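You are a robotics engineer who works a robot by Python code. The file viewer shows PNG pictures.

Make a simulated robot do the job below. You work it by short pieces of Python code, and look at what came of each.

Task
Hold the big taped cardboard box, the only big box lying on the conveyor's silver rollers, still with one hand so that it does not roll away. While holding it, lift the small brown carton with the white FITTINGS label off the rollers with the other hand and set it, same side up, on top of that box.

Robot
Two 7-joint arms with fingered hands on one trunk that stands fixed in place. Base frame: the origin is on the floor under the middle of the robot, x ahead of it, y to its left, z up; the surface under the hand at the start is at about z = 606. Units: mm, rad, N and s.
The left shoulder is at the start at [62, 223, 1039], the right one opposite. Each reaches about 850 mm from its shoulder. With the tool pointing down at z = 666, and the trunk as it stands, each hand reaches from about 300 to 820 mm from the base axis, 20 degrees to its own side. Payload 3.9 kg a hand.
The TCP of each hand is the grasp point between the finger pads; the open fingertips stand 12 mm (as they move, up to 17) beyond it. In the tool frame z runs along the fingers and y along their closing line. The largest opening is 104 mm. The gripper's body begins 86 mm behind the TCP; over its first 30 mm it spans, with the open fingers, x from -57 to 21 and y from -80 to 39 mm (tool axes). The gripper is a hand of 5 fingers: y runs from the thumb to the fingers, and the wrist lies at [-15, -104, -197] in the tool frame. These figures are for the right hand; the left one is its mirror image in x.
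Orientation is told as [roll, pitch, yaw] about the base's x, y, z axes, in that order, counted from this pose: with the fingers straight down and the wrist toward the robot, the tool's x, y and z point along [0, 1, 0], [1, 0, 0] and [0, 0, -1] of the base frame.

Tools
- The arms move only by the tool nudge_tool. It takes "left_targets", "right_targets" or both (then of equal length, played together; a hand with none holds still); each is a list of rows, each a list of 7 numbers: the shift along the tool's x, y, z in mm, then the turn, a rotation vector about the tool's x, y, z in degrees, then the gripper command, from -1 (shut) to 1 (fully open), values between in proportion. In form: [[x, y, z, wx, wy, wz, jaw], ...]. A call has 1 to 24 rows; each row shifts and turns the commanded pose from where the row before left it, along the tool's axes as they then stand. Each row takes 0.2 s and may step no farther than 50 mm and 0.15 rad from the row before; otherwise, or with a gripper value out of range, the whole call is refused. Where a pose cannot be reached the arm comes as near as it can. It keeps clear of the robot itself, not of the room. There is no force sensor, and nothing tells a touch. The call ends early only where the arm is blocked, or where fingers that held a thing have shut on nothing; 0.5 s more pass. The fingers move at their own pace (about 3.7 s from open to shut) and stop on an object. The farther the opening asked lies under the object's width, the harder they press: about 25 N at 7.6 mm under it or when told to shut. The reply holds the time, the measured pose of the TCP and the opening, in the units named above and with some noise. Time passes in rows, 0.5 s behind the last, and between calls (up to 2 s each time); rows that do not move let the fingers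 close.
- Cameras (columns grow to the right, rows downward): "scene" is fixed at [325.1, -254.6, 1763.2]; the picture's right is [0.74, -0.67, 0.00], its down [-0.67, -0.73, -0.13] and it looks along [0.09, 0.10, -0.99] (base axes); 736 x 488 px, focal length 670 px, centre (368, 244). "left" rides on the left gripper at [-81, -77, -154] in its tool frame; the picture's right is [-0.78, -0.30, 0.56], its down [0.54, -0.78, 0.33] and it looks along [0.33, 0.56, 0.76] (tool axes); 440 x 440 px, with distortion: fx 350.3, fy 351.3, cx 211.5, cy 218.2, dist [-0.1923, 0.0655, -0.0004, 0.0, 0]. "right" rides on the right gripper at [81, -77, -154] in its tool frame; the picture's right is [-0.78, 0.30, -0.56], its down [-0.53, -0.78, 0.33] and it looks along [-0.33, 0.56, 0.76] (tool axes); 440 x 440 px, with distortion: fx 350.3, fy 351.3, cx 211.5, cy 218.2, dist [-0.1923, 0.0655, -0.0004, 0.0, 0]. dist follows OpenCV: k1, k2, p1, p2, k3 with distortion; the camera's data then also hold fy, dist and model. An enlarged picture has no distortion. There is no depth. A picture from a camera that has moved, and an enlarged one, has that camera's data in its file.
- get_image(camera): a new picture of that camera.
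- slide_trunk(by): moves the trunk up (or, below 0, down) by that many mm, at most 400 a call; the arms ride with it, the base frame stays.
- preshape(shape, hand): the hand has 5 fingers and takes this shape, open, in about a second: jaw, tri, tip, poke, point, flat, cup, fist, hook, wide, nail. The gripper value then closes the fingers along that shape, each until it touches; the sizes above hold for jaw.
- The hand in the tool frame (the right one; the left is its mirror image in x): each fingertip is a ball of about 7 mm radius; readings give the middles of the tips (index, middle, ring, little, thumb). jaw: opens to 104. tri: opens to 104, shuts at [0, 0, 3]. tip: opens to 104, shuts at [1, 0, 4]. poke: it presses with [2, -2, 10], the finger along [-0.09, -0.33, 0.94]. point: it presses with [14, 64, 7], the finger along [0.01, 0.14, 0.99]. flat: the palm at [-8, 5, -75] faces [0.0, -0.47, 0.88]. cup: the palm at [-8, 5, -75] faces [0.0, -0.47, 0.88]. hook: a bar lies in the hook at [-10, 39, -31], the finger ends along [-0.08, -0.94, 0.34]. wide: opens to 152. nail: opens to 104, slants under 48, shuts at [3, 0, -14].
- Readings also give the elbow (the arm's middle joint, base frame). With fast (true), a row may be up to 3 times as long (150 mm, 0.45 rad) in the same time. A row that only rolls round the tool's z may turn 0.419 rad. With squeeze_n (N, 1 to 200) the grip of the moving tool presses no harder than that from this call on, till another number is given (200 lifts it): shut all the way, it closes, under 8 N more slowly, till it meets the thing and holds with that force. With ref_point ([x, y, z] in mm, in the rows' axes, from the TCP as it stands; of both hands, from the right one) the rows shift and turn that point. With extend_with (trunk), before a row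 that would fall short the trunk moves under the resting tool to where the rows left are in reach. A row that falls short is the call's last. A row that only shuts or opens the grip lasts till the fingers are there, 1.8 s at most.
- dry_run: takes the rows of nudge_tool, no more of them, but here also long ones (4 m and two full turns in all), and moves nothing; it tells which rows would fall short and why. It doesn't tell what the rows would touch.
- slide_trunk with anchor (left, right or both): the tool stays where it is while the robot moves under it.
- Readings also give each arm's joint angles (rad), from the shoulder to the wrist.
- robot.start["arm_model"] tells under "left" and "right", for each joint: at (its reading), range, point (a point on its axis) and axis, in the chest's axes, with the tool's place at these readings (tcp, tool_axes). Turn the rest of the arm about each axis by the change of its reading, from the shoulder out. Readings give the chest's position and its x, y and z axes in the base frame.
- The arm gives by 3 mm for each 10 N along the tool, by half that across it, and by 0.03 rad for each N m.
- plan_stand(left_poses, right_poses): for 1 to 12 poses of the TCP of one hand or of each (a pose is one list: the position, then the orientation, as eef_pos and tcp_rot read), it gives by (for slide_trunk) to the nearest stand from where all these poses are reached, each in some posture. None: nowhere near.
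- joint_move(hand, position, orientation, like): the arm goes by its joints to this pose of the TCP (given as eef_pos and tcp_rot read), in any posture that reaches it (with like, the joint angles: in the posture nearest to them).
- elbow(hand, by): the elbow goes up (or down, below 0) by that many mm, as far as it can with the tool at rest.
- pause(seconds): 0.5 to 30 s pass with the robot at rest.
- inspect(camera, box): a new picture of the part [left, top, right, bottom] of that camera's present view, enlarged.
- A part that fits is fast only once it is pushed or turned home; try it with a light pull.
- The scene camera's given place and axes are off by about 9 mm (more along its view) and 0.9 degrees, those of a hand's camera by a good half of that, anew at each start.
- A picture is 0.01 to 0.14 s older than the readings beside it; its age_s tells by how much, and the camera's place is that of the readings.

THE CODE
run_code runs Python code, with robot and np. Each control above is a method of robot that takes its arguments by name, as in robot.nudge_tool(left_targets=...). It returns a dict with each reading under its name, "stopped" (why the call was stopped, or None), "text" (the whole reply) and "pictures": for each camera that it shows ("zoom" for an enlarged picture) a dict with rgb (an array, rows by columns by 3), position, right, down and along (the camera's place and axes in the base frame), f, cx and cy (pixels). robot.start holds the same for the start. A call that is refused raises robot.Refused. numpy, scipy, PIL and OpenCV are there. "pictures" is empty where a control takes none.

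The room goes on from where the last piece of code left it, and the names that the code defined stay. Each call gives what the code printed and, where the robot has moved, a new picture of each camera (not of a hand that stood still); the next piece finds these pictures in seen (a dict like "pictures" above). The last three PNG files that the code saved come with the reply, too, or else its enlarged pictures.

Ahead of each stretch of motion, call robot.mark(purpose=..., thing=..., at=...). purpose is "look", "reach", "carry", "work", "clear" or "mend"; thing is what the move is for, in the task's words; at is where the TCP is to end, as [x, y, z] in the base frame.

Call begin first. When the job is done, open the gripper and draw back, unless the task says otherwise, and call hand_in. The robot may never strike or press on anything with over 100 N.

Request:
begin()

```text
The code runs in /workdir/runs/start0.
time: 0.0
left_eef_pos: [503.0, -28.0, 1057.0]
left_tcp_rot: [0.0, 0.002, 0.001]
left_width: 103.8
left_shape: jaw
left_fingertips: [[-6.3, 57.3, 3.1], [11.2, 59.0, 4.0], [28.2, 59.9, 0.0], [43.1, 57.3, -19.8], [-0.2, -58.6, 1.9]]
left_joint angles: [2.0, 0.176, -1.161, 1.627, 1.175, -1.901, 1.3]
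left_elbow: [376.4, 261.9, 1128.0]
right_eef_pos: [420.8, -435.1, 1015.2]
right_tcp_rot: [0.0, 0.001, -0.001]
right_width: 103.7
right_shape: jaw
right_fingertips: [[5.7, 57.8, 3.2], [-10.5, 59.3, 3.9], [-27.1, 58.9, -0.4], [-42.9, 57.1, -18.9], [-0.1, -59.6, 1.7]]
right_joint angles: [0.541, 1.609, 0.225, 1.976, 1.578, -1.499, 0.414]
right_elbow: [72.0, -549.9, 1061.7]
trunk travel left (down, up): [-165.0, 227.0]
chest position: [23.7, -1.6, 1045.2]
chest axes: [[0.983, 0.0002, -0.1837], [0.0002, 1.0, 0.0021], [0.1837, -0.0021, 0.983]]
at 0 s; pictures: scene, right, left
```

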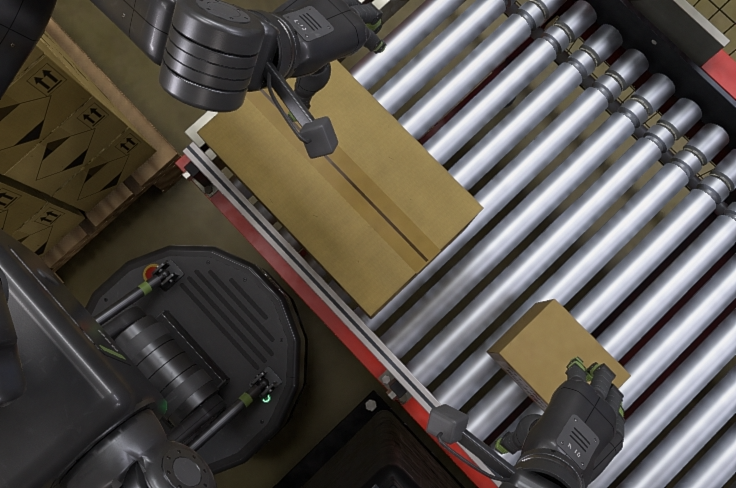

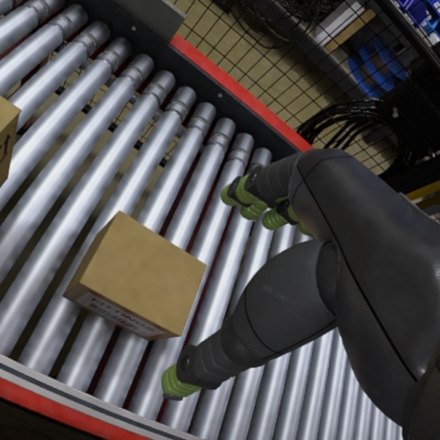

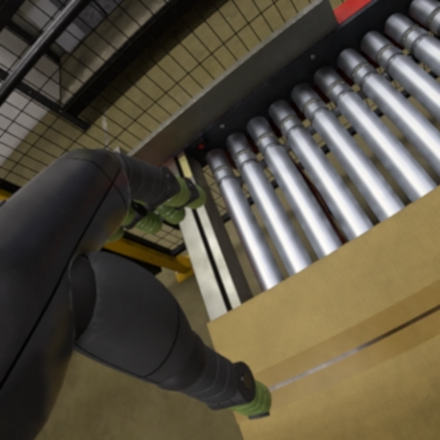

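```python
import json
s=robot.start
for k,v in s.items():
    if k not in('pictures','text'): print(k,v)
for c,p in s['pictures'].items():
    print(c,{k:v for k,v in p.items() if k!='rgb'})
from PIL import Image
z1=robot.inspect(camera='scene',box=[470,280,650,430])
z2=robot.inspect(camera='right',box=[50,195,220,365])
z3=robot.inspect(camera='scene',box=[170,30,510,340])
for z in (z1,z2,z3):
    print({k:v for k,v in z['pictures']['zoom'].items() if k!='rgb'}, z['pictures']['zoom']['rgb'].shape)
```

```text
stopped None
time 0.0
left_eef_pos [503.0, -28.0, 1057.0]
left_tcp_rot [0.0, 0.002, 0.001]
left_width 103.8
left_shape jaw
left_fingertips [[-6.3, 57.3, 3.1], [11.2, 59.0, 4.0], [28.2, 59.9, 0.0], [43.1, 57.3, -19.8], [-0.2, -58.6, 1.9]]
left_joint angles [2.0, 0.176, -1.161, 1.627, 1.175, -1.901, 1.3]
left_elbow [376.4, 261.9, 1128.0]
right_eef_pos [420.8, -435.1, 1015.2]
right_tcp_rot [0.0, 0.001, -0.001]
right_width 103.7
right_shape jaw
right_fingertips [[5.7, 57.8, 3.2], [-10.5, 59.3, 3.9], [-27.1, 58.9, -0.4], [-42.9, 57.1, -18.9], [-0.1, -59.6, 1.7]]
right_joint angles [0.541, 1.609, 0.225, 1.976, 1.578, -1.499, 0.414]
right_elbow [72.0, -549.9, 1061.7]
trunk travel left (down, up) [-165.0, 227.0]
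chest position [23.7, -1.6, 1045.2]
chest axes [[0.983, 0.0002, -0.1837], [0.0002, 1.0, 0.0021], [0.1837, -0.0021, 0.983]]
arm_model {'left': {'at': [2.00015, 0.17698, -1.16012, 1.62612, 1.17443, -1.90154, 1.30044], 'range': [[-1.15192, 2.96706], [-0.40143, 2.56563], [-2.56563, 2.56563], [0.03491, 2.51327], [-2.86234, 2.86234], [-2.00713, 2.00713], [-3.00197, 3.00197]], 'point': [[38.5, 155.7, 0.1], [38.5, 225.3, -0.1], [126.4, 242.6, 40.3], [331.1, 265.0, 143.2], [342.2, 179.5, 191.4], [327.8, -7.6, 275.4], [368.4, -7.8, 238.3]], 'axis': [[-0.0004, -1.0, 0.0021], [-0.4176, 0.0021, 0.9086], [-0.8945, -0.1765, -0.4107], [0.4466, -0.3949, -0.8029], [0.0698, 0.91, -0.4087], [-0.6504, -0.2691, -0.7103], [-0.7381, 0.0028, 0.6747]], 'slides': [False, False, False, False, False, False, False], 'tcp': [466.7, -23.3, 100.7], 'tool_axes': [[0.0006, 1.0, -0.0035], [0.983, 0.0, 0.1834], [0.1834, -0.0035, -0.983]]}, 'right': {'at': [0.54158, 1.6085, 0.22427, 1.97589, 1.57813, -1.49871, 0.41347], 'range': [[-1.15192, 2.96706], [-0.40143, 2.56563], [-2.56563, 2.56563], [0.03491, 2.51327], [-2.86234, 2.86234], [-2.00713, 2.00713], [-3.00197, 3.00197]], 'point': [[38.3, -151.3, 0.7], [38.3, -220.8, 0.9], [36.4, -319.1, 4.3], [46.2, -548.0, 26.0], [116.3, -527.3, 92.5], [253.9, -444.6, 220.9], [294.5, -444.7, 183.8]], 'axis': [[-0.0004, -1.0, 0.0021], [-0.8561, -0.0007, -0.5167], [-0.0199, -0.9992, 0.0343], [-0.6938, 0.0385, 0.7191], [0.6694, 0.4025, 0.6244], [0.2705, -0.9149, 0.2997], [0.7382, -0.0027, -0.6745]], 'slides': [False, False, False, False, False, False, False], 'tcp': [392.8, -430.2, 46.2], 'tool_axes': [[0.0006, 1.0, -0.0033], [0.983, 0.0, 0.1836], [0.1836, -0.0034, -0.983]]}}
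scene {'position': array([ 325.1, -254.6, 1763.2]), 'right': array([ 0.7387, -0.674 ,  0.    ]), 'down': array([-0.6682, -0.7323, -0.1313]), 'along': array([ 0.0885,  0.097 , -0.9913]), 'f': 670.4, 'cx': 368.0, 'cy': 244.0, 'age_s': 0.019}
right {'position': array([ 343.7, -353.9, 1170.1]), 'right': array([ 0.2971, -0.7762,  0.5562]), 'down': array([-0.7771, -0.5351, -0.3315]), 'along': array([ 0.5549, -0.3337, -0.762 ]), 'f': 350.3, 'cx': 211.5, 'cy': 218.2, 'fy': 351.3, 'dist': array([-0.1923,  0.0655, -0.0004,  0.    ,  0.    ]), 'model': 'radial', 'age_s': 0.026}
left {'position': array([ 426.6, -110.5, 1212.5]), 'right': array([-0.2978, -0.775 , -0.5573]), 'down': array([-0.7776,  0.5357, -0.3293]), 'along': array([ 0.5537,  0.3354, -0.7621]), 'f': 350.3, 'cx': 211.5, 'cy': 218.2, 'fy': 351.3, 'dist': array([-0.1923,  0.0655, -0.0004,  0.    ,  0.    ]), 'model': 'radial', 'age_s': 0.041}
{'position': array([ 325.1, -254.6, 1763.2]), 'right': array([ 0.7387, -0.674 ,  0.    ]), 'down': array([-0.6682, -0.7323, -0.1313]), 'along': array([ 0.0885,  0.097 , -0.9913]), 'f': 2181.0, 'cx': -256.6, 'cy': -117.1, 'age_s': 0.019} (488, 736, 3)
{'position': array([ 343.7, -353.9, 1170.1]), 'right': array([ 0.2971, -0.7762,  0.5562]), 'down': array([-0.7771, -0.5351, -0.3315]), 'along': array([ 0.5549, -0.3337, -0.762 ]), 'f': 841.6, 'cx': 418.8, 'cy': 59.0, 'age_s': 0.026} (440, 440, 3)
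{'position': array([ 325.1, -254.6, 1763.2]), 'right': array([ 0.7387, -0.674 ,  0.    ]), 'down': array([-0.6682, -0.7323, -0.1313]), 'along': array([ 0.0885,  0.097 , -0.9913]), 'f': 1055.3, 'cx': 412.1, 'cy': 336.9, 'age_s': 0.019} (488, 736, 3)
at 0 s; pictures: 002_zoom.png, 003_zoom.png, 004_zoom.png
```

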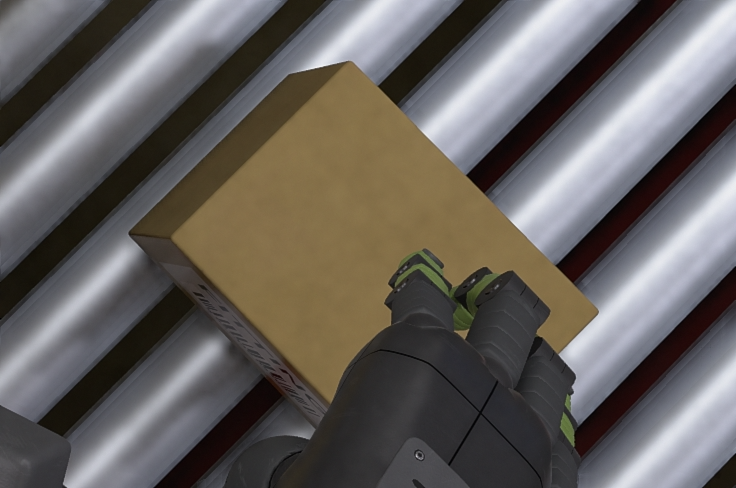

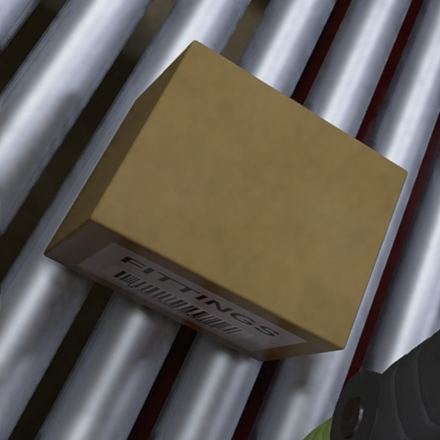

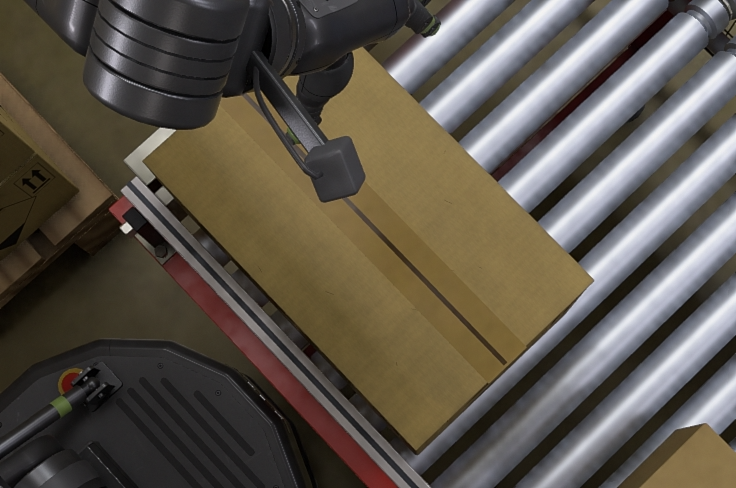

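```python
import cv2
np.set_printoptions(precision=1,suppress=True)
def ray(p,uv):
    u,v=uv
    if p.get('dist') is not None and 'model' in p:
        K=np.array([[p['f'],0,p['cx']],[0,p['fy'],p['cy']],[0,0,1]])
        x,y=cv2.undistortPointsIter(np.array([[[u,v]]],float),K,np.array(p['dist']),None,None,(3,100,1e-9))[0,0]
    else:
        x,y=(u-p['cx'])/p['f'],(v-p['cy'])/p.get('fy',p['f'])
    d=p['along']+x*p['right']+y*p['down']
    return np.array(p['position']),d/np.linalg.norm(d)
def atz(p,uv,z):
    o,d=ray(p,uv); return o+d*(z-o[2])/d[2]
def tri(*obs):
    A=np.zeros((3,3));b=np.zeros(3);rs=[ray(*o) for o in obs]
    for o,d in rs:
        M=np.eye(3)-np.outer(d,d);A+=M;b+=M@o
    X=np.linalg.solve(A,b)
    return X,[round(float(np.linalg.norm(np.cross(X-o,d))),1) for o,d in rs]
def proj(p,X):
    d=np.array(X)-p['position'];z=d@p['along'];x=d@p['right']/z;y=d@p['down']/z
    if 'model' in p:
        k=p['dist'];r=x*x+y*y;g=1+k[0]*r+k[1]*r*r
        x,y=x*g,y*g
    return np.array([p['cx']+p['f']*x,p['cy']+p.get('fy',p['f'])*y])
Z1,Z2,Z3=[z['pictures']['zoom'] for z in (z1,z2,z3)]
for n,a,b in [('A',(350,61),(194,40)),('B',(599,312),(408,172)),('C',(171,237),(91,218)),("C'",(129,233),(44,254)),("A'",(289,74),(135,101))]:
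    print(n,tri((Z1,a),(Z2,b)))
z4=robot.inspect(camera='left',box=[170,170,440,440])
z5=robot.inspect(camera='right',box=[0,70,130,200])
z6=robot.inspect(camera='scene',box=[170,80,300,210])
Z4,Z5,Z6=[z['pictures']['zoom'] for z in (z4,z5,z6)]
```

```text
A (array([ 562.7, -404.2,  768.8]), [0.5, 0.5])
B (array([ 572.7, -561.5,  750.2]), [3.7, 3.7])
C (array([ 441. , -397.8,  823.4]), [0.2, 0.2])
C' (array([ 437.9, -396.3,  746.2]), [1.4, 1.4])
A' (array([ 560.1, -404.2,  667. ]), [1.1, 1.1])
at 0 s; pictures: 005_zoom.png, 006_zoom.png, 007_zoom.png
```

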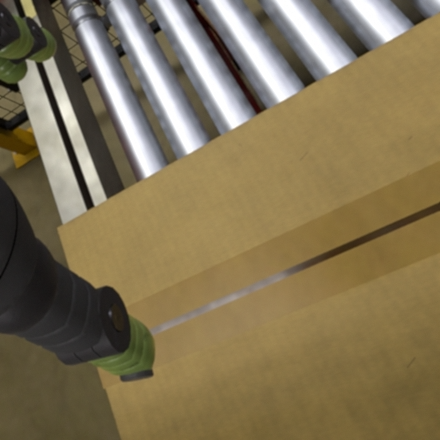

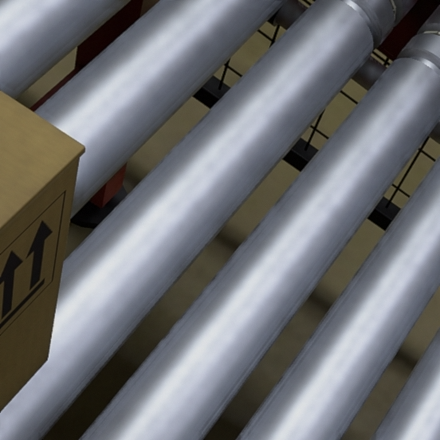

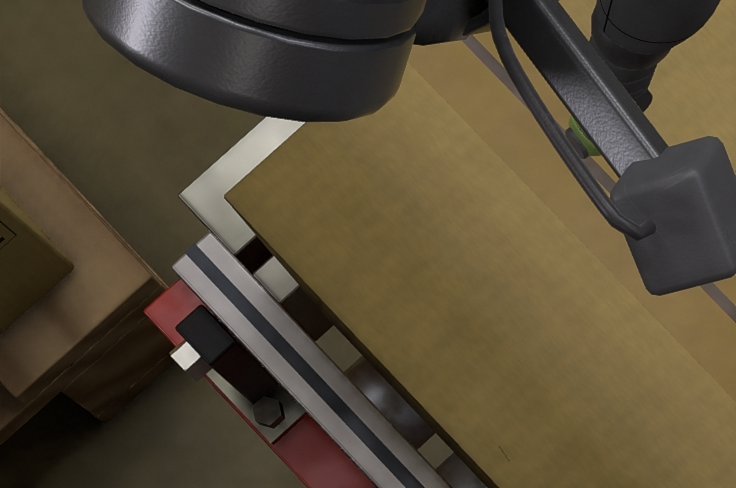

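```python
for z in (606,650,700):
    print(z,'scene A\',C\'',atz(Z1,(289,74),z),atz(Z1,(129,233),z),' right',atz(Z2,(135,101),z),atz(Z2,(44,254),z),atz(Z2,(262,361),z))
for z in (690,700,710,720,750):
    print(z,'scene',[atz(Z1,a,z)[:2] for a in [(350,61),(599,312),(171,237)]],' right',[atz(Z2,a,z)[:2] for a in [(194,40),(408,172),(91,218),(344,349)]])
print('P3',tri((Z3,(594,280)),(Z5,(85,149))), atz(Z5,(48,360),606))
for z in (750,780,800,820,850):
    print(z,[atz(Z3,a,z)[:2] for a in [(143,161),(417,452),(594,280)]],atz(Z5,(85,149),z)[:2],atz(Z4,(58,227),z)[:2],atz(Z4,(440,15),z)[:2])
z7=robot.inspect(camera='scene',box=[470,0,736,230])
z8=robot.inspect(camera='right',box=[60,0,300,200])
z9=robot.inspect(camera='left',box=[190,0,440,220])
Z7,Z8,Z9=[z['pictures']['zoom'] for z in (z7,z8,z9)]
```

```text
606 scene A',C' [ 572.9 -411.3  606. ] [ 452.9 -414.3  606. ]  right [ 586.6 -411.5  606. ] [ 469.6 -412.1  606. ] [ 470.1 -572.2  606. ]
650 scene A',C' [ 563.5 -405.3  650. ] [ 448.1 -408.2  650. ]  right [ 567.6 -407.   650. ] [ 459.8 -407.5  650. ] [ 460.3 -555.2  650. ]
700 scene A',C' [ 552.8 -398.5  700. ] [ 442.6 -401.3  700. ]  right [ 546.1 -401.9  700. ] [ 448.6 -402.4  700. ] [ 449.1 -535.9  700. ]
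690 scene [array([ 581.5, -415.5]), array([ 585.5, -583.3]), array([ 457.4, -417.9])]  right [array([ 605.8, -414.7]), array([ 607.3, -587.3]), array([ 478.5, -415. ]), array([ 478.9, -586.8])]
700 scene [array([ 579.1, -414. ]), array([ 583.1, -580.2]), array([ 456.2, -416.3])]  right [array([ 600.4, -413.4]), array([ 601.8, -582.5]), array([ 475.7, -413.7]), array([ 476.1, -582. ])]
710 scene [array([ 576.7, -412.5]), array([ 580.7, -577.1]), array([ 454.9, -414.8])]  right [array([ 594.9, -412.1]), array([ 596.3, -577.6]), array([ 472.9, -412.4]), array([ 473.3, -577.1])]
720 scene [array([ 574.3, -411. ]), array([ 578.3, -574.1]), array([ 453.7, -413.3])]  right [array([ 589.5, -410.9]), array([ 590.8, -572.7]), array([ 470.1, -411.2]), array([ 470.5, -572.3])]
750 scene [array([ 567.2, -406.5]), array([ 571. , -564.9]), array([ 450. , -408.7])]  right [array([ 573.1, -407.1]), array([ 574.4, -558.1]), array([ 461.7, -407.3]), array([ 462. , -557.7])]
P3 (array([ 572.3, -240.2,  812.6]), [6.5, 6.5]) [ 589.1 -240.6  606. ]
750 [array([337.1, 154. ]), array([ 344.3, -240.5]), array([ 584.4, -233.7])] [ 617.4 -226.1] [600.3 164. ] [ 598.1 -237.1]
780 [array([336.8, 141.9]), array([ 343.7, -240.9]), array([ 576.7, -234.3])] [ 597.9 -235.2] [589.  146.2] [ 587.  -228.9]
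800 [array([336.5, 133.8]), array([ 343.3, -241.2]), array([ 571.6, -234.7])] [ 584.8 -241.3] [581.5 134.3] [ 579.6 -223.4]
820 [array([336.3, 125.8]), array([ 343. , -241.5]), array([ 566.5, -235.1])] [ 571.8 -247.4] [574.  122.4] [ 572.2 -217.9]
850 [array([335.9, 113.7]), array([ 342.4, -241.9]), array([ 558.8, -235.8])] [ 552.3 -256.5] [562.7 104.6] [ 561.  -209.7]
at 0 s; pictures: 008_zoom.png, 009_zoom.png, 010_zoom.png
```

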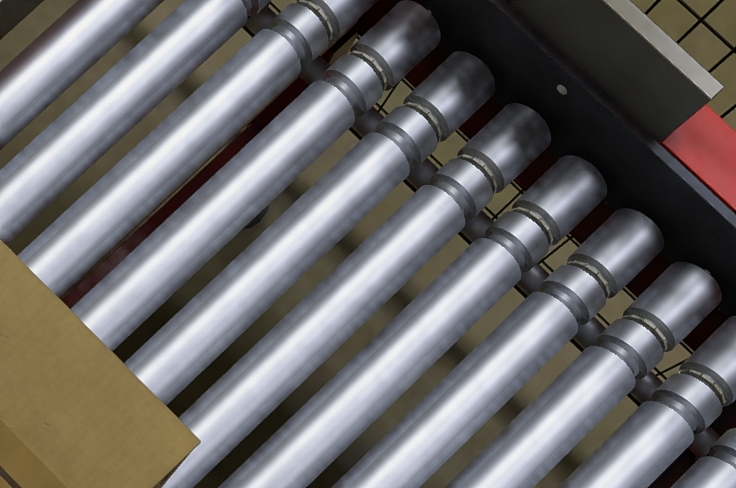

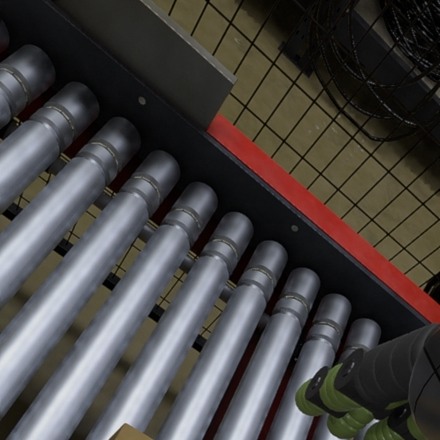

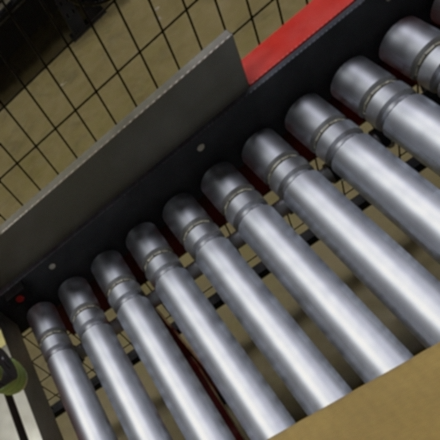

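```python
from scipy.optimize import least_squares
from scipy.spatial.transform import Rotation as Rot
def corr(p,e):
    q=dict(p);R=Rot.from_rotvec(e[3:]).as_matrix()
    q['position']=p['position']+e[:3]
    for k in('right','down','along'):q[k]=R@p[k]
    return q
def boxpt(b,sx,sy,top,z0):
    cx,cy,yaw,lx,ly,h=b
    c,s_=np.cos(yaw),np.sin(yaw)
    return np.array([cx+c*sx*lx/2-s_*sy*ly/2,cy+s_*sx*lx/2+c*sy*ly/2,z0+h*top])
feat=[[(Z7,0,(562,89)),(Z8,1,(142,100)),(Z9,2,(201,147))],
      [(Z7,0,(661,143)),(Z8,1,(207,131)),(Z9,2,(248,85))],
      [(Z7,0,(711,98)),(Z8,1,(232,83)),(Z9,2,(233,35))]]
small=[(Z1,0,(350,61),(1,1,1)),(Z1,0,(599,312),(1,-1,1)),(Z1,0,(171,237),(-1,1,1)),(Z1,0,(129,233),(-1,1,0)),(Z1,0,(289,74),(1,1,0)),
(Z2,1,(194,40),(1,1,1)),(Z2,1,(408,172),(1,-1,1)),(Z2,1,(91,218),(-1,1,1)),(Z2,1,(344,349),(-1,-1,1)),(Z2,1,(44,254),(-1,1,0)),(Z2,1,(135,101),(1,1,0)),(Z2,1,(262,361),(-1,-1,0))]
big=[(Z6,0,(224,195),(-1,1,1)),(Z3,0,(417,452),(-1,-1,1)),(Z7,0,(200,441),(1,-1,1)),(Z5,1,(85,149),(1,-1,1)),(Z5,1,(48,360),(1,-1,0)),(Z4,2,(58,227),(1,1,1))]
def res(x):
    E=x[:18].reshape(3,6);S=x[18:24];B=x[24:30];z0=x[30];F=x[31:].reshape(-1,3);r=[]
    for i,e in enumerate(E):
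        k=1 if i==0 else .6
        r+=list(e[:3]/(6*k))+list(e[3:]/(0.01*k))
    r.append((z0-606)/5)
    for X,ob in zip(F,feat):
        for p,i,uv in ob:r+=list((proj(corr(p,E[i]),X)-uv)/1.5)
    for b,obs in((S,small),(B,big)):
        for p,i,uv,c in obs:r+=list((proj(corr(p,E[i]),boxpt(b,*c,z0))-uv)/1.5)
    q=corr(Z4,E[2]);a=proj(q,boxpt(B,1,1,1,z0));b=proj(q,boxpt(B,1,-.8,1,z0));d=(b-a)/np.linalg.norm(b-a);w=np.array([440,15])-a
    r.append((d[0]*w[1]-d[1]*w[0])/1.5)
    return np.array(r)
x0=np.r_[np.zeros(18),520,-495,0,120,165,110,455,-55,0,235,370,205,606,np.concatenate([tri(*[(p,uv) for p,i,uv in ob])[0] for ob in feat])]
sol=least_squares(res,x0,x_scale='jac');x=sol.x
sd=np.sqrt(np.diag(np.linalg.inv(sol.jac.T@sol.jac)))
np.set_printoptions(precision=3,suppress=True)
print(x[:18].reshape(3,6));print('S',x[18:24],sd[18:24]);print('B',x[24:30],sd[24:30]);print(x[30:],sol.cost);print(sol.fun.round(1))
```

```text
[[ 6.478 -3.351 -6.142  0.008 -0.008 -0.017]
 [-5.901 -0.62   4.318  0.006  0.     0.002]
 [ 3.569  1.827 -0.924  0.002  0.001  0.006]]
S [ 525.226 -490.02     0.005  119.716  161.658  117.798] [3.374 3.457 0.005 0.986 1.276 1.736]
B [471.479 -47.626   0.003 228.19  376.606 189.613] [3.188 3.404 0.005 2.038 2.767 2.276]
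[ 603.719 1059.461 -225.478  632.34  1071.607 -312.829  652.887 1071.831
 -310.905  731.663] 12.883459728715957
[ 1.1 -0.6 -1.   0.8 -0.8 -1.7 -1.6 -0.2  1.2  1.   0.   0.4  1.   0.5
 -0.3  0.3  0.2  1.  -0.5  0.2  0.2 -0.2 -0.2 -0.2  0.2  0.3 -0.4 -0.7
 -0.4  1.2  0.3 -0.2  0.4  0.8  0.1 -0.9  0.1 -0.1 -0.4 -0.1 -0.2  0.7
 -0.1 -0.6 -0.2 -0.4  0.2  0.2  0.5 -0.5  0.5  0.4  0.2  0.5 -0.  -0.4
  0.2  0.6 -0.9 -0.2  0.1 -0.1  0.1 -0.2 -0.6  0.8  1.1 -0.1  0.1 -0.4
 -0.3  0.2  0.1  0.6]
at 0 s; pictures: none, as the robot has not moved
```

```python
np.set_printoptions(precision=1,suppress=True)
E=x[:18].reshape(3,6);S=x[18:24].copy();B=x[24:30].copy();z0=x[30]
R0=np.array([[0,1,0],[1,0,0],[0,0,-1.]]).T
def Rm(rpy): return Rot.from_euler('xyz',rpy).as_matrix()@R0
def rows_from(p,R,poses):
    out=[]
    for q,Q,j in poses:
        out.append([*map(float,R.T@(np.array(q)-p)),*map(float,np.degrees(Rot.from_matrix(R.T@Q).as_rotvec())),float(j)]);p,R=np.array(q,float),Q
    return out
pL,RL=np.array(s['left_eef_pos']),Rm(s['left_tcp_rot'])
pR,RR=np.array(s['right_eef_pos']),Rm(s['right_tcp_rot'])
QL=Rm([0,0,np.radians(-40)]);Q=Rm([0,0,0])
L=rows_from(pL,RL,[([471,72,830],QL,1)]+[([471,72,798],QL,1)]*5)
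Rr=rows_from(pR,RR,[([525,-485,780],Q,1),([525,-485,695],Q,1),([520,-480,920],Q,1),([471,-95,920],Q,1),([471,-95,885],Q,1),([450,-200,1000],Q,1)])
d=robot.dry_run(left_targets=L,right_targets=Rr);print(d['text'])
# rollers
for uv in [(45,320),(78,295),(113,268),(147,240),(184,212),(222,182)]:
    print(atz(corr(Z9,E[2]),uv,585))
zz=robot.inspect(camera='right',box=[140,130,440,430]);ZH=zz['pictures']['zoom'];print({k:v for k,v in ZH.items() if k!='rgb'})
zz=robot.inspect(camera='scene',box=[230,0,410,130])
```

```text
every row is in reach
left fingertips at the last pose, as now bent (base frame): [[511.0, 31.0, 797.0], [523.0, 44.0, 796.0], [534.0, 56.0, 800.0], [542.0, 69.0, 819.0], [425.0, 111.0, 797.0]]
right fingertips at the last pose, as now bent (base frame): [[506.0, -192.0, 999.0], [508.0, -209.0, 998.0], [508.0, -226.0, 1002.0], [506.0, -241.0, 1021.0], [389.0, -198.0, 1000.0]]
[1019.9   99.6  585. ]
[1020.2   32.8  585. ]
[1021.4  -34.7  585. ]
[1025.3  -98.3  585. ]
[1025.5 -162.3  585. ]
[1027.6 -225.5  585. ]
{'position': array([ 343.7, -353.9, 1170.1]), 'right': array([ 0.3, -0.8,  0.6]), 'down': array([-0.8, -0.5, -0.3]), 'along': array([ 0.6, -0.3, -0.8]), 'f': 453.2, 'cx': 100.1, 'cy': 125.3, 'age_s': 0.026}
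at 0 s; pictures: scene, 012_zoom.png, 013_zoom.png
```

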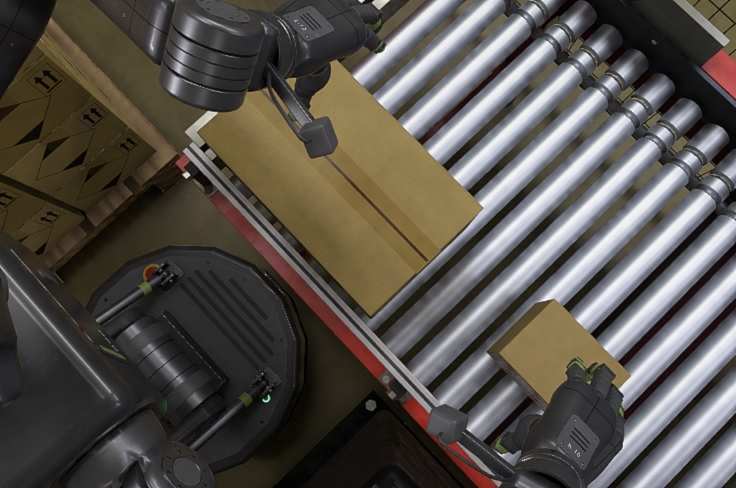

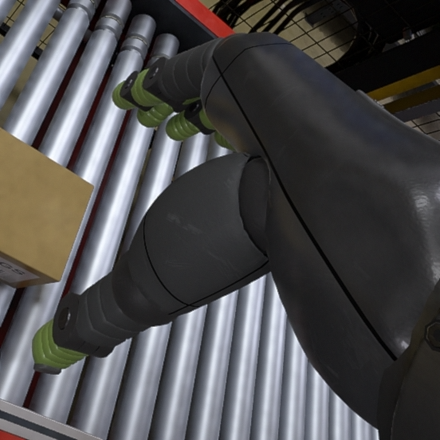

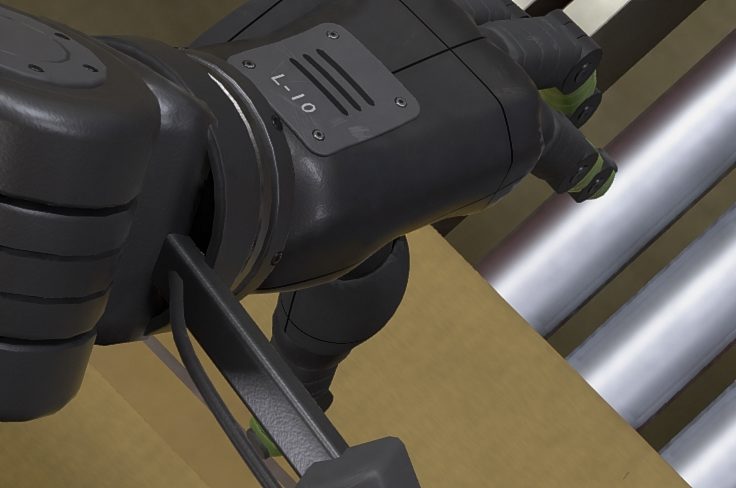

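```python
def smooth(t): return t*t*(3-2*t)
def bez(P,t):
    P=[np.array(p,float) for p in P]
    while len(P)>1:P=[a+(b-a)*t for a,b in zip(P,P[1:])]
    return P[0]
def slerp(A,Bm,t): return A@Rot.from_rotvec(t*Rot.from_matrix(A.T@Bm).as_rotvec()).as_matrix()
def curve(P,A,Bm,n,jaw): return [(bez(P,smooth((i+1)/n)),slerp(A,Bm,smooth((i+1)/n)),jaw) for i in range(n)]
cmd={'left':(pL,RL),'right':(pR,RR)}
def go(left=None,right=None,dry=False,**kw):
    a={}
    for h,ps in(('left',left),('right',right)):
        if ps:a[h+'_targets']=rows_from(*cmd[h],ps)
    if dry:
        print({k:np.linalg.norm(np.array(v)[:,:3],axis=1).max() for k,v in a.items()},robot.dry_run(**a)['text']);return
    r=robot.nudge_tool(**a,**kw)
    for h,ps in(('left',left),('right',right)):
        if ps:cmd[h]=(np.array(ps[-1][0],float),ps[-1][1])
    print(r['text']);print('cmd',cmd['left'][0],cmd['right'][0]);return r
QL=Rm([0,0,np.radians(-30)])
Lp=curve([pL,[474,62,980],[472,62,825]],RL,QL,11,1)
Rp=curve([pR,[523,-485,940],[525,-485,775]],RR,Q,11,1)
go(Lp,Rp,dry=True)
robot.mark(purpose='reach',thing='small brown FITTINGS carton',at=[525,-485,775])
r=robot.preshape(shape='wide',hand='right');print(r['text'])
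robot.mark(purpose='reach',thing='big taped cardboard box',at=[472,62,825])
r=go(Lp,Rp)
```

```text
{'left_targets': np.float64(34.49977028812394), 'right_targets': np.float64(36.517005341555354)} every row is in reach
left fingertips at the last pose, as now bent (base frame): [[519.0, 29.0, 824.0], [528.0, 43.0, 823.0], [537.0, 57.0, 827.0], [542.0, 72.0, 846.0], [420.0, 93.0, 824.0]]
right fingertips at the last pose, as now bent (base frame): [[582.0, -477.0, 774.0], [583.0, -494.0, 773.0], [583.0, -511.0, 777.0], [581.0, -526.0, 796.0], [465.0, -483.0, 775.0]]
time: 0.9
left_eef_pos: [502.7, -27.7, 1056.9]
left_tcp_rot: [0.002, 0.004, 0.001]
left_width: 103.8
left_shape: jaw
left_fingertips: [[-6.3, 57.3, 3.1], [11.2, 59.0, 4.0], [28.2, 59.9, 0.0], [43.1, 57.3, -19.8], [-0.2, -58.6, 1.9]]
left_joint angles: [2.0, 0.176, -1.161, 1.627, 1.175, -1.902, 1.3]
left_elbow: [376.4, 261.9, 1128.0]
right_eef_pos: [420.6, -434.9, 1015.2]
right_tcp_rot: [0.002, 0.001, -0.001]
right_width: 148.2
right_shape: wide
right_fingertips: [[6.2, 82.2, -12.8], [-10.9, 79.4, -11.3], [-27.7, 79.1, -14.1], [-44.8, 74.4, -33.4], [-0.3, -82.6, -14.2]]
right_joint angles: [0.543, 1.606, 0.225, 1.976, 1.578, -1.503, 0.414]
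right_elbow: [74.9, -548.1, 1060.2]
trunk travel left (down, up): [-165.0, 227.0]
chest position: [23.9, -1.6, 1045.2]
chest axes: [[0.983, 0.0004, -0.1836], [0.0, 1.0, 0.0021], [0.1836, -0.0021, 0.983]]
time: 4.3
left_eef_pos: [472.9, 62.5, 826.3]
left_tcp_rot: [0.002, -0.005, -0.522]
left_width: 103.5
left_shape: jaw
left_fingertips: [[-6.3, 57.3, 3.1], [11.2, 59.0, 4.0], [28.2, 59.9, 0.0], [43.1, 57.3, -19.8], [-0.2, -58.6, 1.9]]
left_joint angles: [1.543, 0.71, -1.379, 2.14, 0.951, -1.292, 0.925]
left_elbow: [317.0, 422.7, 986.1]
right_eef_pos: [523.2, -483.9, 778.8]
right_tcp_rot: [0.002, 0.001, -0.001]
right_width: 151.4
right_shape: wide
right_fingertips: [[5.9, 82.1, -14.6], [-11.1, 82.9, -13.2], [-28.4, 83.2, -16.7], [-45.6, 76.1, -35.9], [0.0, -83.9, -15.1]]
right_joint angles: [-0.511, 1.901, 0.262, 1.667, 1.546, -0.478, 0.389]
right_elbow: [149.5, -531.6, 1113.0]
left joints allow a turn about the tool's z of: [3.665, -2.094]
right joints allow a turn about the tool's z of: [0.0, 0.0]
trunk travel left (down, up): [-165.0, 227.0]
chest position: [25.1, -1.3, 1045.5]
chest axes: [[0.9828, 0.0003, -0.1846], [0.0, 1.0, 0.0013], [0.1846, -0.0013, 0.9828]]
cmd [472.  62. 825.] [ 525. -485.  775.]
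at 4 s; pictures: scene, right, left
```

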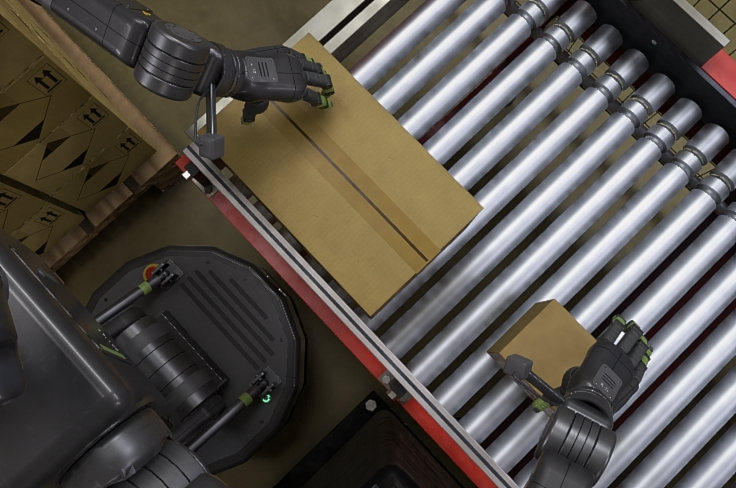

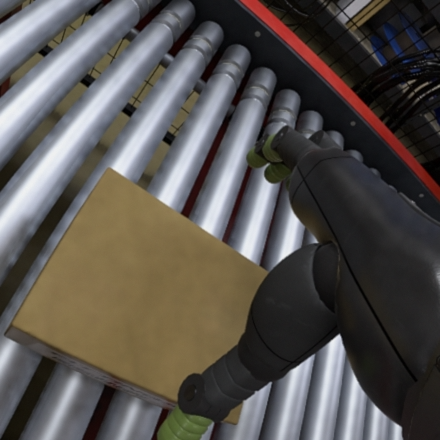

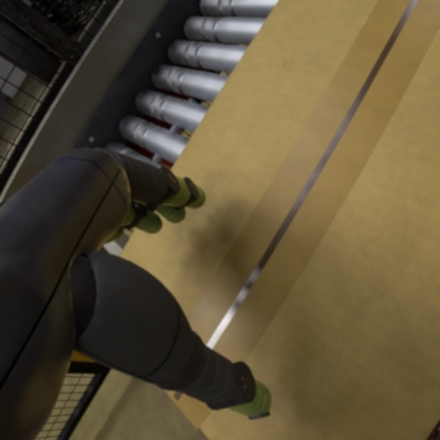

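```python
seen1=dict(seen)
for c in seen1: print(c,{k:v for k,v in seen1[c].items() if k in('position','age_s')})
def up(p,name,k=2):
    Image.fromarray(np.asarray(p['rgb']).astype('uint8')).resize((p['rgb'].shape[1]*k,p['rgb'].shape[0]*k),Image.LANCZOS).save(name)
g=robot.get_image(camera='right');R1=g['pictures']['right'];print(g['text'],R1['position'])
g=robot.get_image(camera='left');L1=g['pictures']['left'];print(L1['position'])
up(R1,'r1.png');up(L1,'l1.png')
S1=robot.inspect(camera='scene',box=[200,20,380,140])['pictures']['zoom'];up(S1,'s1.png',1)
for c in [(1,1,1),(-1,1,1),(-1,-1,1),(1,-1,1),(-1,1,0)]:
    print(c,2*proj(corr(R1,E[1]),boxpt(S,*c,z0)),2*proj(corr(L1,E[2]),boxpt(B,*c,z0)),proj(corr(S1,E[0]),boxpt(B,*c,z0)))
```

```text
scene {'position': array([ 325.1, -254.6, 1763.2]), 'age_s': 0.023}
right {'position': array([ 448.6, -402.1,  932.9]), 'age_s': 0.03}
left {'position': array([365.3,  29.4, 980.8]), 'age_s': 0.044}
taken [ 448.6 -402.1  932.9]
[365.3  29.4 980.8]
(1, 1, 1) [223.6 337.9] [204.9 595.9] [445.8  49.8]
(-1, 1, 1) [ 38.  647.2] [ 665.8 1146.9] [-11.9 455.4]
(-1, -1, 1) [478.2 841.9] [ 2958.7 -1178.5] [ 697.  1205.8]
(1, -1, 1) [550.2 553.6] [ 658.8 -124.1] [1156.7  767.1]
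(-1, 1, 0) [ 15.3 669. ] [776.5 926.5] [ 98.4 589.6]
at 4 s; pictures: r1.png, l1.png, s1.png
```

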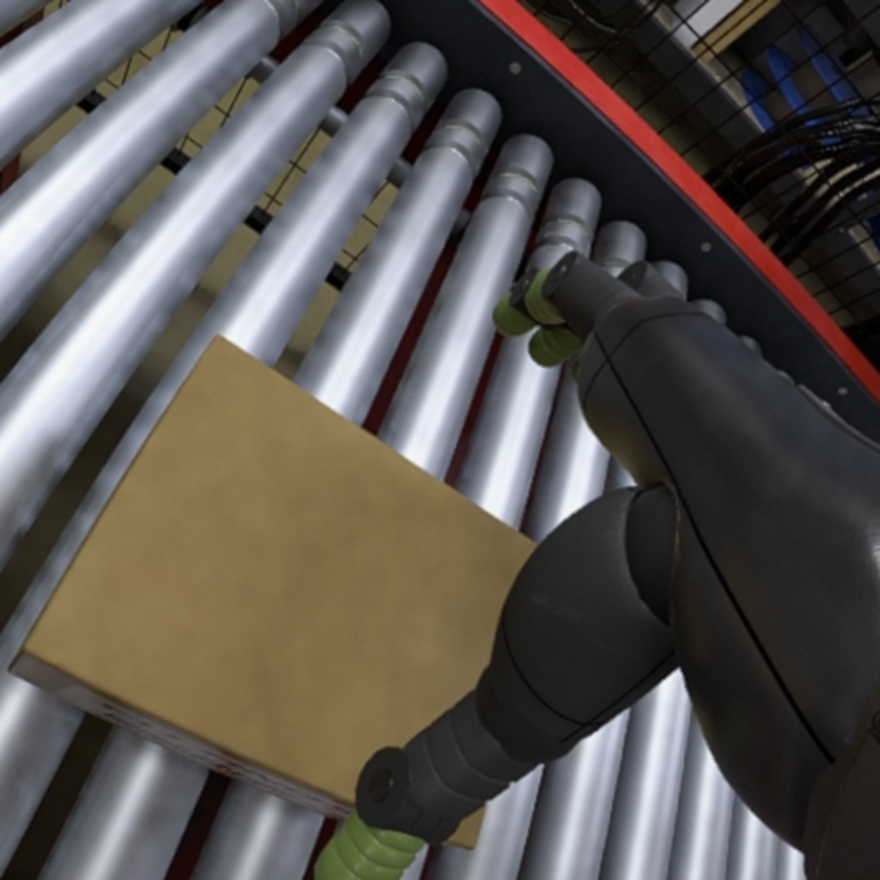

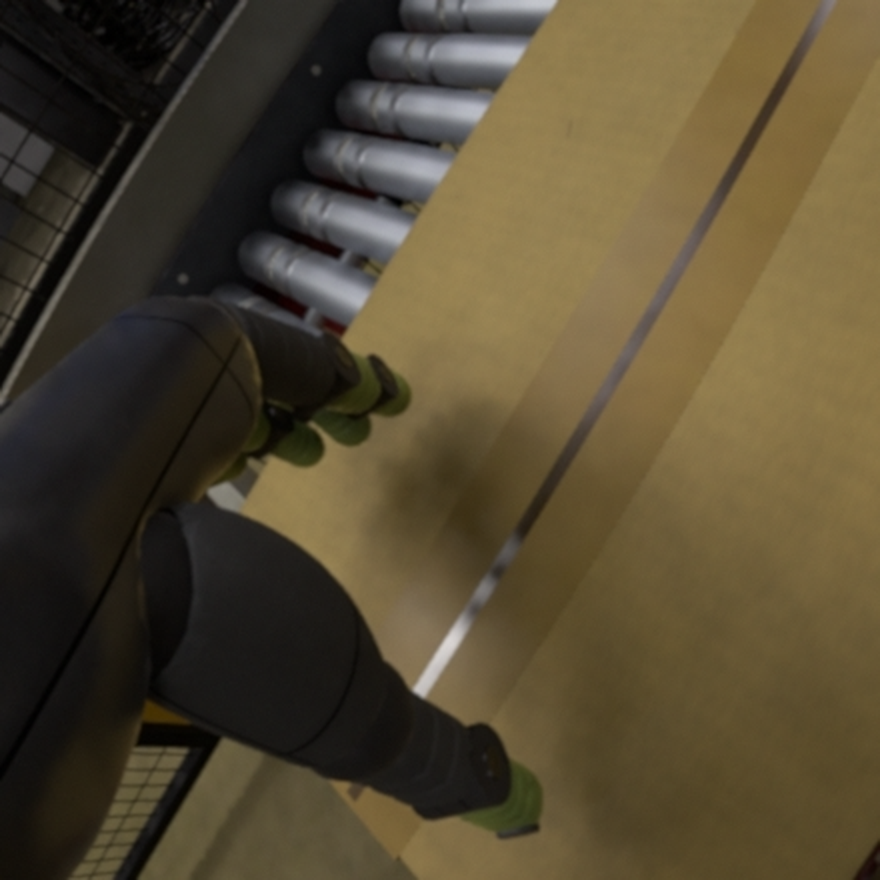

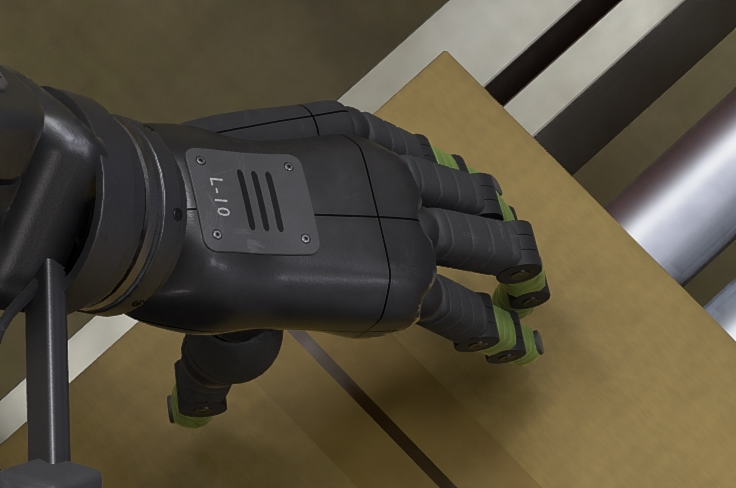

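```python
def corr2(p,e):
    C=np.array([p['right'],p['down'],p['along']]).T
    return corr(p,np.r_[C@e[:3],C@e[3:]])
h=lambda u,v:((u+.5)/2-.5,(v+.5)/2-.5)
feat2=[feat[0]+[(L1,2,h(316,70))],feat[1],feat[2],[(Z8,1,(294,228)),(R1,1,h(515,68))],[(Z9,2,(52,266)),(L1,2,h(183,278))]]
small2=small+[(R1,1,h(218,334),(1,1,1)),(R1,1,h(24,650),(-1,1,1)),(R1,1,h(474,848),(-1,-1,1)),(R1,1,h(8,670),(-1,1,0))]
big2=big+[(S1,0,(446,50),(1,1,1)),(L1,2,h(351,797),(0,1,1)),(Z3,0,(506,364),(0,-1,1))]
lines=[(Z4,2,(440,15),1),(L1,2,h(557,0),1),(L1,2,h(346,330),1),(L1,2,h(829,0),0),(Z4,2,(440,206),0),(Z4,2,(155,331),0)]
def res2(x):
    E=x[:18].reshape(3,6);S=x[18:24];B=x[24:30];z0=x[30];F=x[31:].reshape(-1,3);r=[]
    for i,e in enumerate(E):
        k=1 if i==0 else .6
        r+=list(e[:3]/(6*k))+list(e[3:]/(0.01*k))
    r.append((z0-606)/5)
    for X,ob in zip(F,feat2):
        for p,i,uv in ob:r+=list((proj(corr2(p,E[i]),X)-uv)/1.5)
    for b,obs in((S,small2),(B,big2)):
        for p,i,uv,c in obs:r+=list((proj(corr2(p,E[i]),boxpt(b,*c,z0))-uv)/1.5)
    for p,i,uv,sx in lines:
        X=atz(corr2(p,E[i]),uv,z0+B[5]);r.append(((X[0]-B[0])*np.cos(B[2])+(X[1]-B[1])*np.sin(B[2])-sx*B[3]/2)/1.5)
    return np.array(r)
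x0=np.r_[np.zeros(18),S,B,z0,np.concatenate([tri(*[(p,uv) for p,i,uv in ob])[0] for ob in feat2])]
sol=least_squares(res2,x0,x_scale='jac');x2=sol.x
sd=np.sqrt(np.diag(np.linalg.inv(sol.jac.T@sol.jac)))
np.set_printoptions(precision=3,suppress=True)
print(x2[:18].reshape(3,6));print('S',x2[18:24],sd[18:24]);print('B',x2[24:30],sd[24:30]);print(x2[30],sol.cost)
E2=x2[:18].reshape(3,6);S=x2[18:24].copy();B=x2[24:30].copy();z0=x2[30]
np.set_printoptions(precision=1,suppress=True)
print('tops',z0+S[5],z0+B[5])
# thumb outline in tool frame
pr=np.array(r['right_eef_pos']);Rt=Rm(r['right_tcp_rot'])
for nm,uv,xx in [('thumb joint',(380,790),9),('inner',(405,748),0),('inner',(478,688),0),('inner',(505,600),0),('inner',(550,530),0),('tipin',(318,862),0),('idx pip',(562,268),14),('idx dip',(522,290),13),('idx tip',(512,316),6)]:
    o,d=ray(corr2(R1,E2[1]),h(*uv));o=Rt.T@(o-pr);d=Rt.T@d;print(nm,o+d*(xx-o[0])/d[0])
print(robot.dry_run(right_targets=rows_from(*cmd['right'],[([525,-485,730],Q,1),([525,-485,695],Q,1),([520,-480,920],Q,1),([500,-300,920],Q,1),([471,-95,920],Q,1),([471,-95,885],Q,1),([450,-200,1000],Q,1)]))['text'])
```

```text
[[10.964 -1.345 13.251  0.011 -0.001  0.016]
 [ 3.974  1.527 -6.464  0.004 -0.012  0.001]
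 [ 1.376 -0.399  5.95  -0.002 -0.005 -0.002]]
S [ 523.612 -486.051    0.006  117.991  159.153  117.142] [2.483 2.663 0.004 0.688 0.843 1.613]
B [470.328 -50.504   0.004 224.874 370.857 188.658] [2.135 1.89  0.004 1.139 1.716 1.829]
612.3515762184783 22.187535792974302
tops 729.4935713068076 801.0094670445858
thumb joint [  9.  -62.7 -34.8]
inner [  0.  -51.  -23.5]
inner [  0.  -38.1 -43.8]
inner [  0.  -18.2 -44.6]
inner [  0.   -3.1 -54. ]
tipin [  0.  -79.   -2.6]
idx pip [ 14.   74.  -51.3]
idx dip [ 13.   80.8 -30.8]
idx tip [  6.   85.1 -16.4]
every row is in reach
right fingertips at the last pose, as now bent (base frame): [[530.0, -192.0, 1017.0], [531.0, -209.0, 1015.0], [531.0, -226.0, 1019.0], [524.0, -244.0, 1038.0], [364.0, -198.0, 1017.0]]
at 4 s; pictures: scene
```

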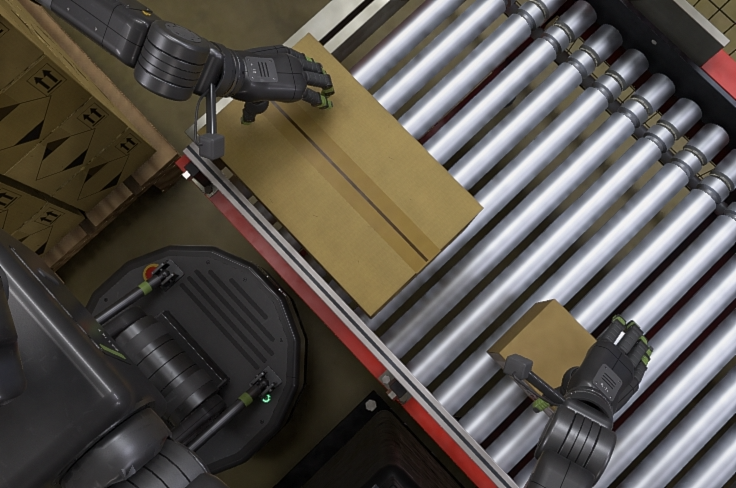

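```python
robot.mark(purpose='work',thing='big taped cardboard box (hold it still)',at=[472,62,802])
r=go(left=[([472,62,z],QL,1) for z in (819,813,808,805,802)])
```

```text
time: 5.8
left_eef_pos: [471.7, 62.7, 809.4]
left_tcp_rot: [0.004, -0.018, -0.523]
left_width: 103.1
left_shape: jaw
left_fingertips: [[-6.3, 57.3, 3.1], [10.5, 58.8, 3.2], [28.2, 59.9, 0.0], [43.1, 57.3, -19.8], [0.5, -59.1, 1.9]]
left_joint angles: [1.513, 0.719, -1.417, 2.142, 0.888, -1.246, 0.942]
left_elbow: [315.5, 422.2, 980.5]
right_eef_pos: [523.6, -484.0, 779.4]
right_tcp_rot: [0.002, 0.001, -0.001]
right_width: 151.4
right_shape: wide
right_fingertips: [[5.9, 82.1, -14.6], [-11.1, 82.9, -13.2], [-28.4, 83.2, -16.7], [-45.6, 76.1, -35.9], [0.0, -83.9, -15.1]]
right_joint angles: [-0.52, 1.904, 0.264, 1.665, 1.546, -0.473, 0.391]
right_elbow: [147.6, -530.1, 1114.2]
left joints allow a turn about the tool's z of: [3.665, -2.094]
trunk travel left (down, up): [-165.0, 227.0]
chest position: [23.8, -2.0, 1045.5]
chest axes: [[0.9832, 0.0003, -0.1825], [0.0, 1.0, 0.0014], [0.1825, -0.0013, 0.9832]]
cmd [472.  62. 802.] [ 525. -485.  775.]
at 6 s; pictures: scene, left
```

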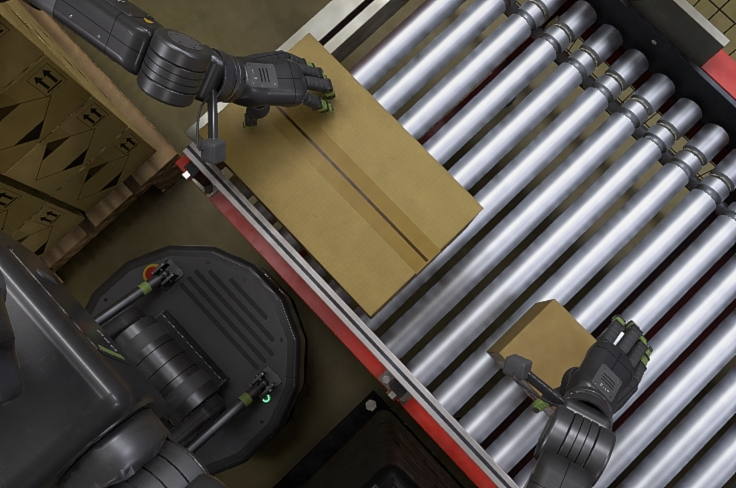

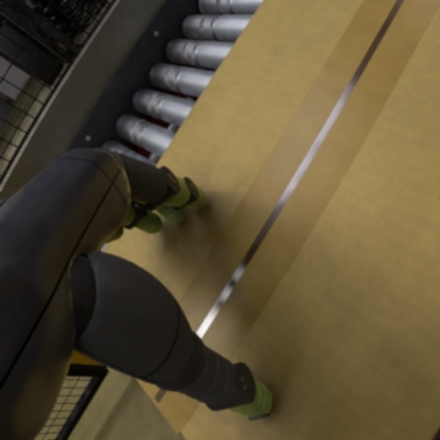

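```python
QG=Rm([0,np.radians(10),0])
print(robot.dry_run(right_targets=rows_from(*cmd['right'],[([519,-484,740],QG,1),([519,-484,705],QG,1),([515,-480,930],QG,1),([500,-300,930],QG,1),([465,-95,930],QG,1),([465,-95,895],QG,1),([450,-150,1000],QG,1)]))['text'])
robot.mark(purpose='reach',thing='small brown FITTINGS carton',at=[519,-484,706])
p0=cmd['right'][0]
ps=[(bez([p0,[518,-484,750],[519,-484,706]],smooth((i+1)/7)),slerp(Q,QG,smooth(min(1,(i+1)/5))),1) for i in range(7)]
r=go(right=ps)
R2=robot.get_image(camera='right')['pictures']['right'];up(R2,'r2.png')
S2=robot.inspect(camera='scene',box=[470,280,680,440])['pictures']['zoom'];up(S2,'s2.png',1)
for c in [(1,1,1),(-1,1,1),(-1,-1,1),(1,-1,1)]:
    print(c,2*proj(corr2(R2,E2[1]),boxpt(S,*c,z0)))
```

```text
every row is in reach
right fingertips at the last pose, as now bent (base frame): [[532.0, -142.0, 1003.0], [532.0, -159.0, 1001.0], [533.0, -176.0, 1005.0], [529.0, -194.0, 1025.0], [368.0, -148.0, 1032.0]]
time: 7.6
left_eef_pos: [471.9, 62.6, 809.9]
left_tcp_rot: [0.002, -0.021, -0.522]
left_width: 104.1
left_shape: jaw
left_fingertips: [[-6.3, 57.3, 3.1], [11.1, 59.3, 4.4], [28.2, 59.9, 0.0], [43.1, 57.3, -19.8], [0.5, -59.1, 1.9]]
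left_joint angles: [1.513, 0.721, -1.417, 2.143, 0.885, -1.246, 0.944]
left_elbow: [315.5, 422.2, 980.5]
right_eef_pos: [516.5, -482.3, 708.8]
right_tcp_rot: [0.001, 0.174, 0.0]
right_width: 151.4
right_shape: wide
right_fingertips: [[5.9, 82.1, -14.6], [-11.1, 82.9, -13.2], [-28.4, 83.2, -16.7], [-45.6, 76.1, -35.9], [0.0, -83.9, -15.1]]
right_joint angles: [-0.846, 2.042, 0.375, 1.508, 1.778, -0.445, 0.257]
right_elbow: [203.4, -513.5, 1104.9]
right joints allow a turn about the tool's z of: [0.0, 0.0]
trunk travel left (down, up): [-165.0, 227.0]
chest position: [24.1, -1.9, 1045.4]
chest axes: [[0.9831, 0.0002, -0.1828], [0.0, 1.0, 0.0013], [0.1828, -0.0013, 0.9831]]
cmd [472.  62. 802.] [ 519. -484.  706.]
(1, 1, 1) [327.  191.6]
(-1, 1, 1) [ 64.6 607.7]
(-1, -1, 1) [615.7 855.8]
(1, -1, 1) [716.8 496.3]
at 8 s; pictures: scene, right, r2.png, s2.png
```

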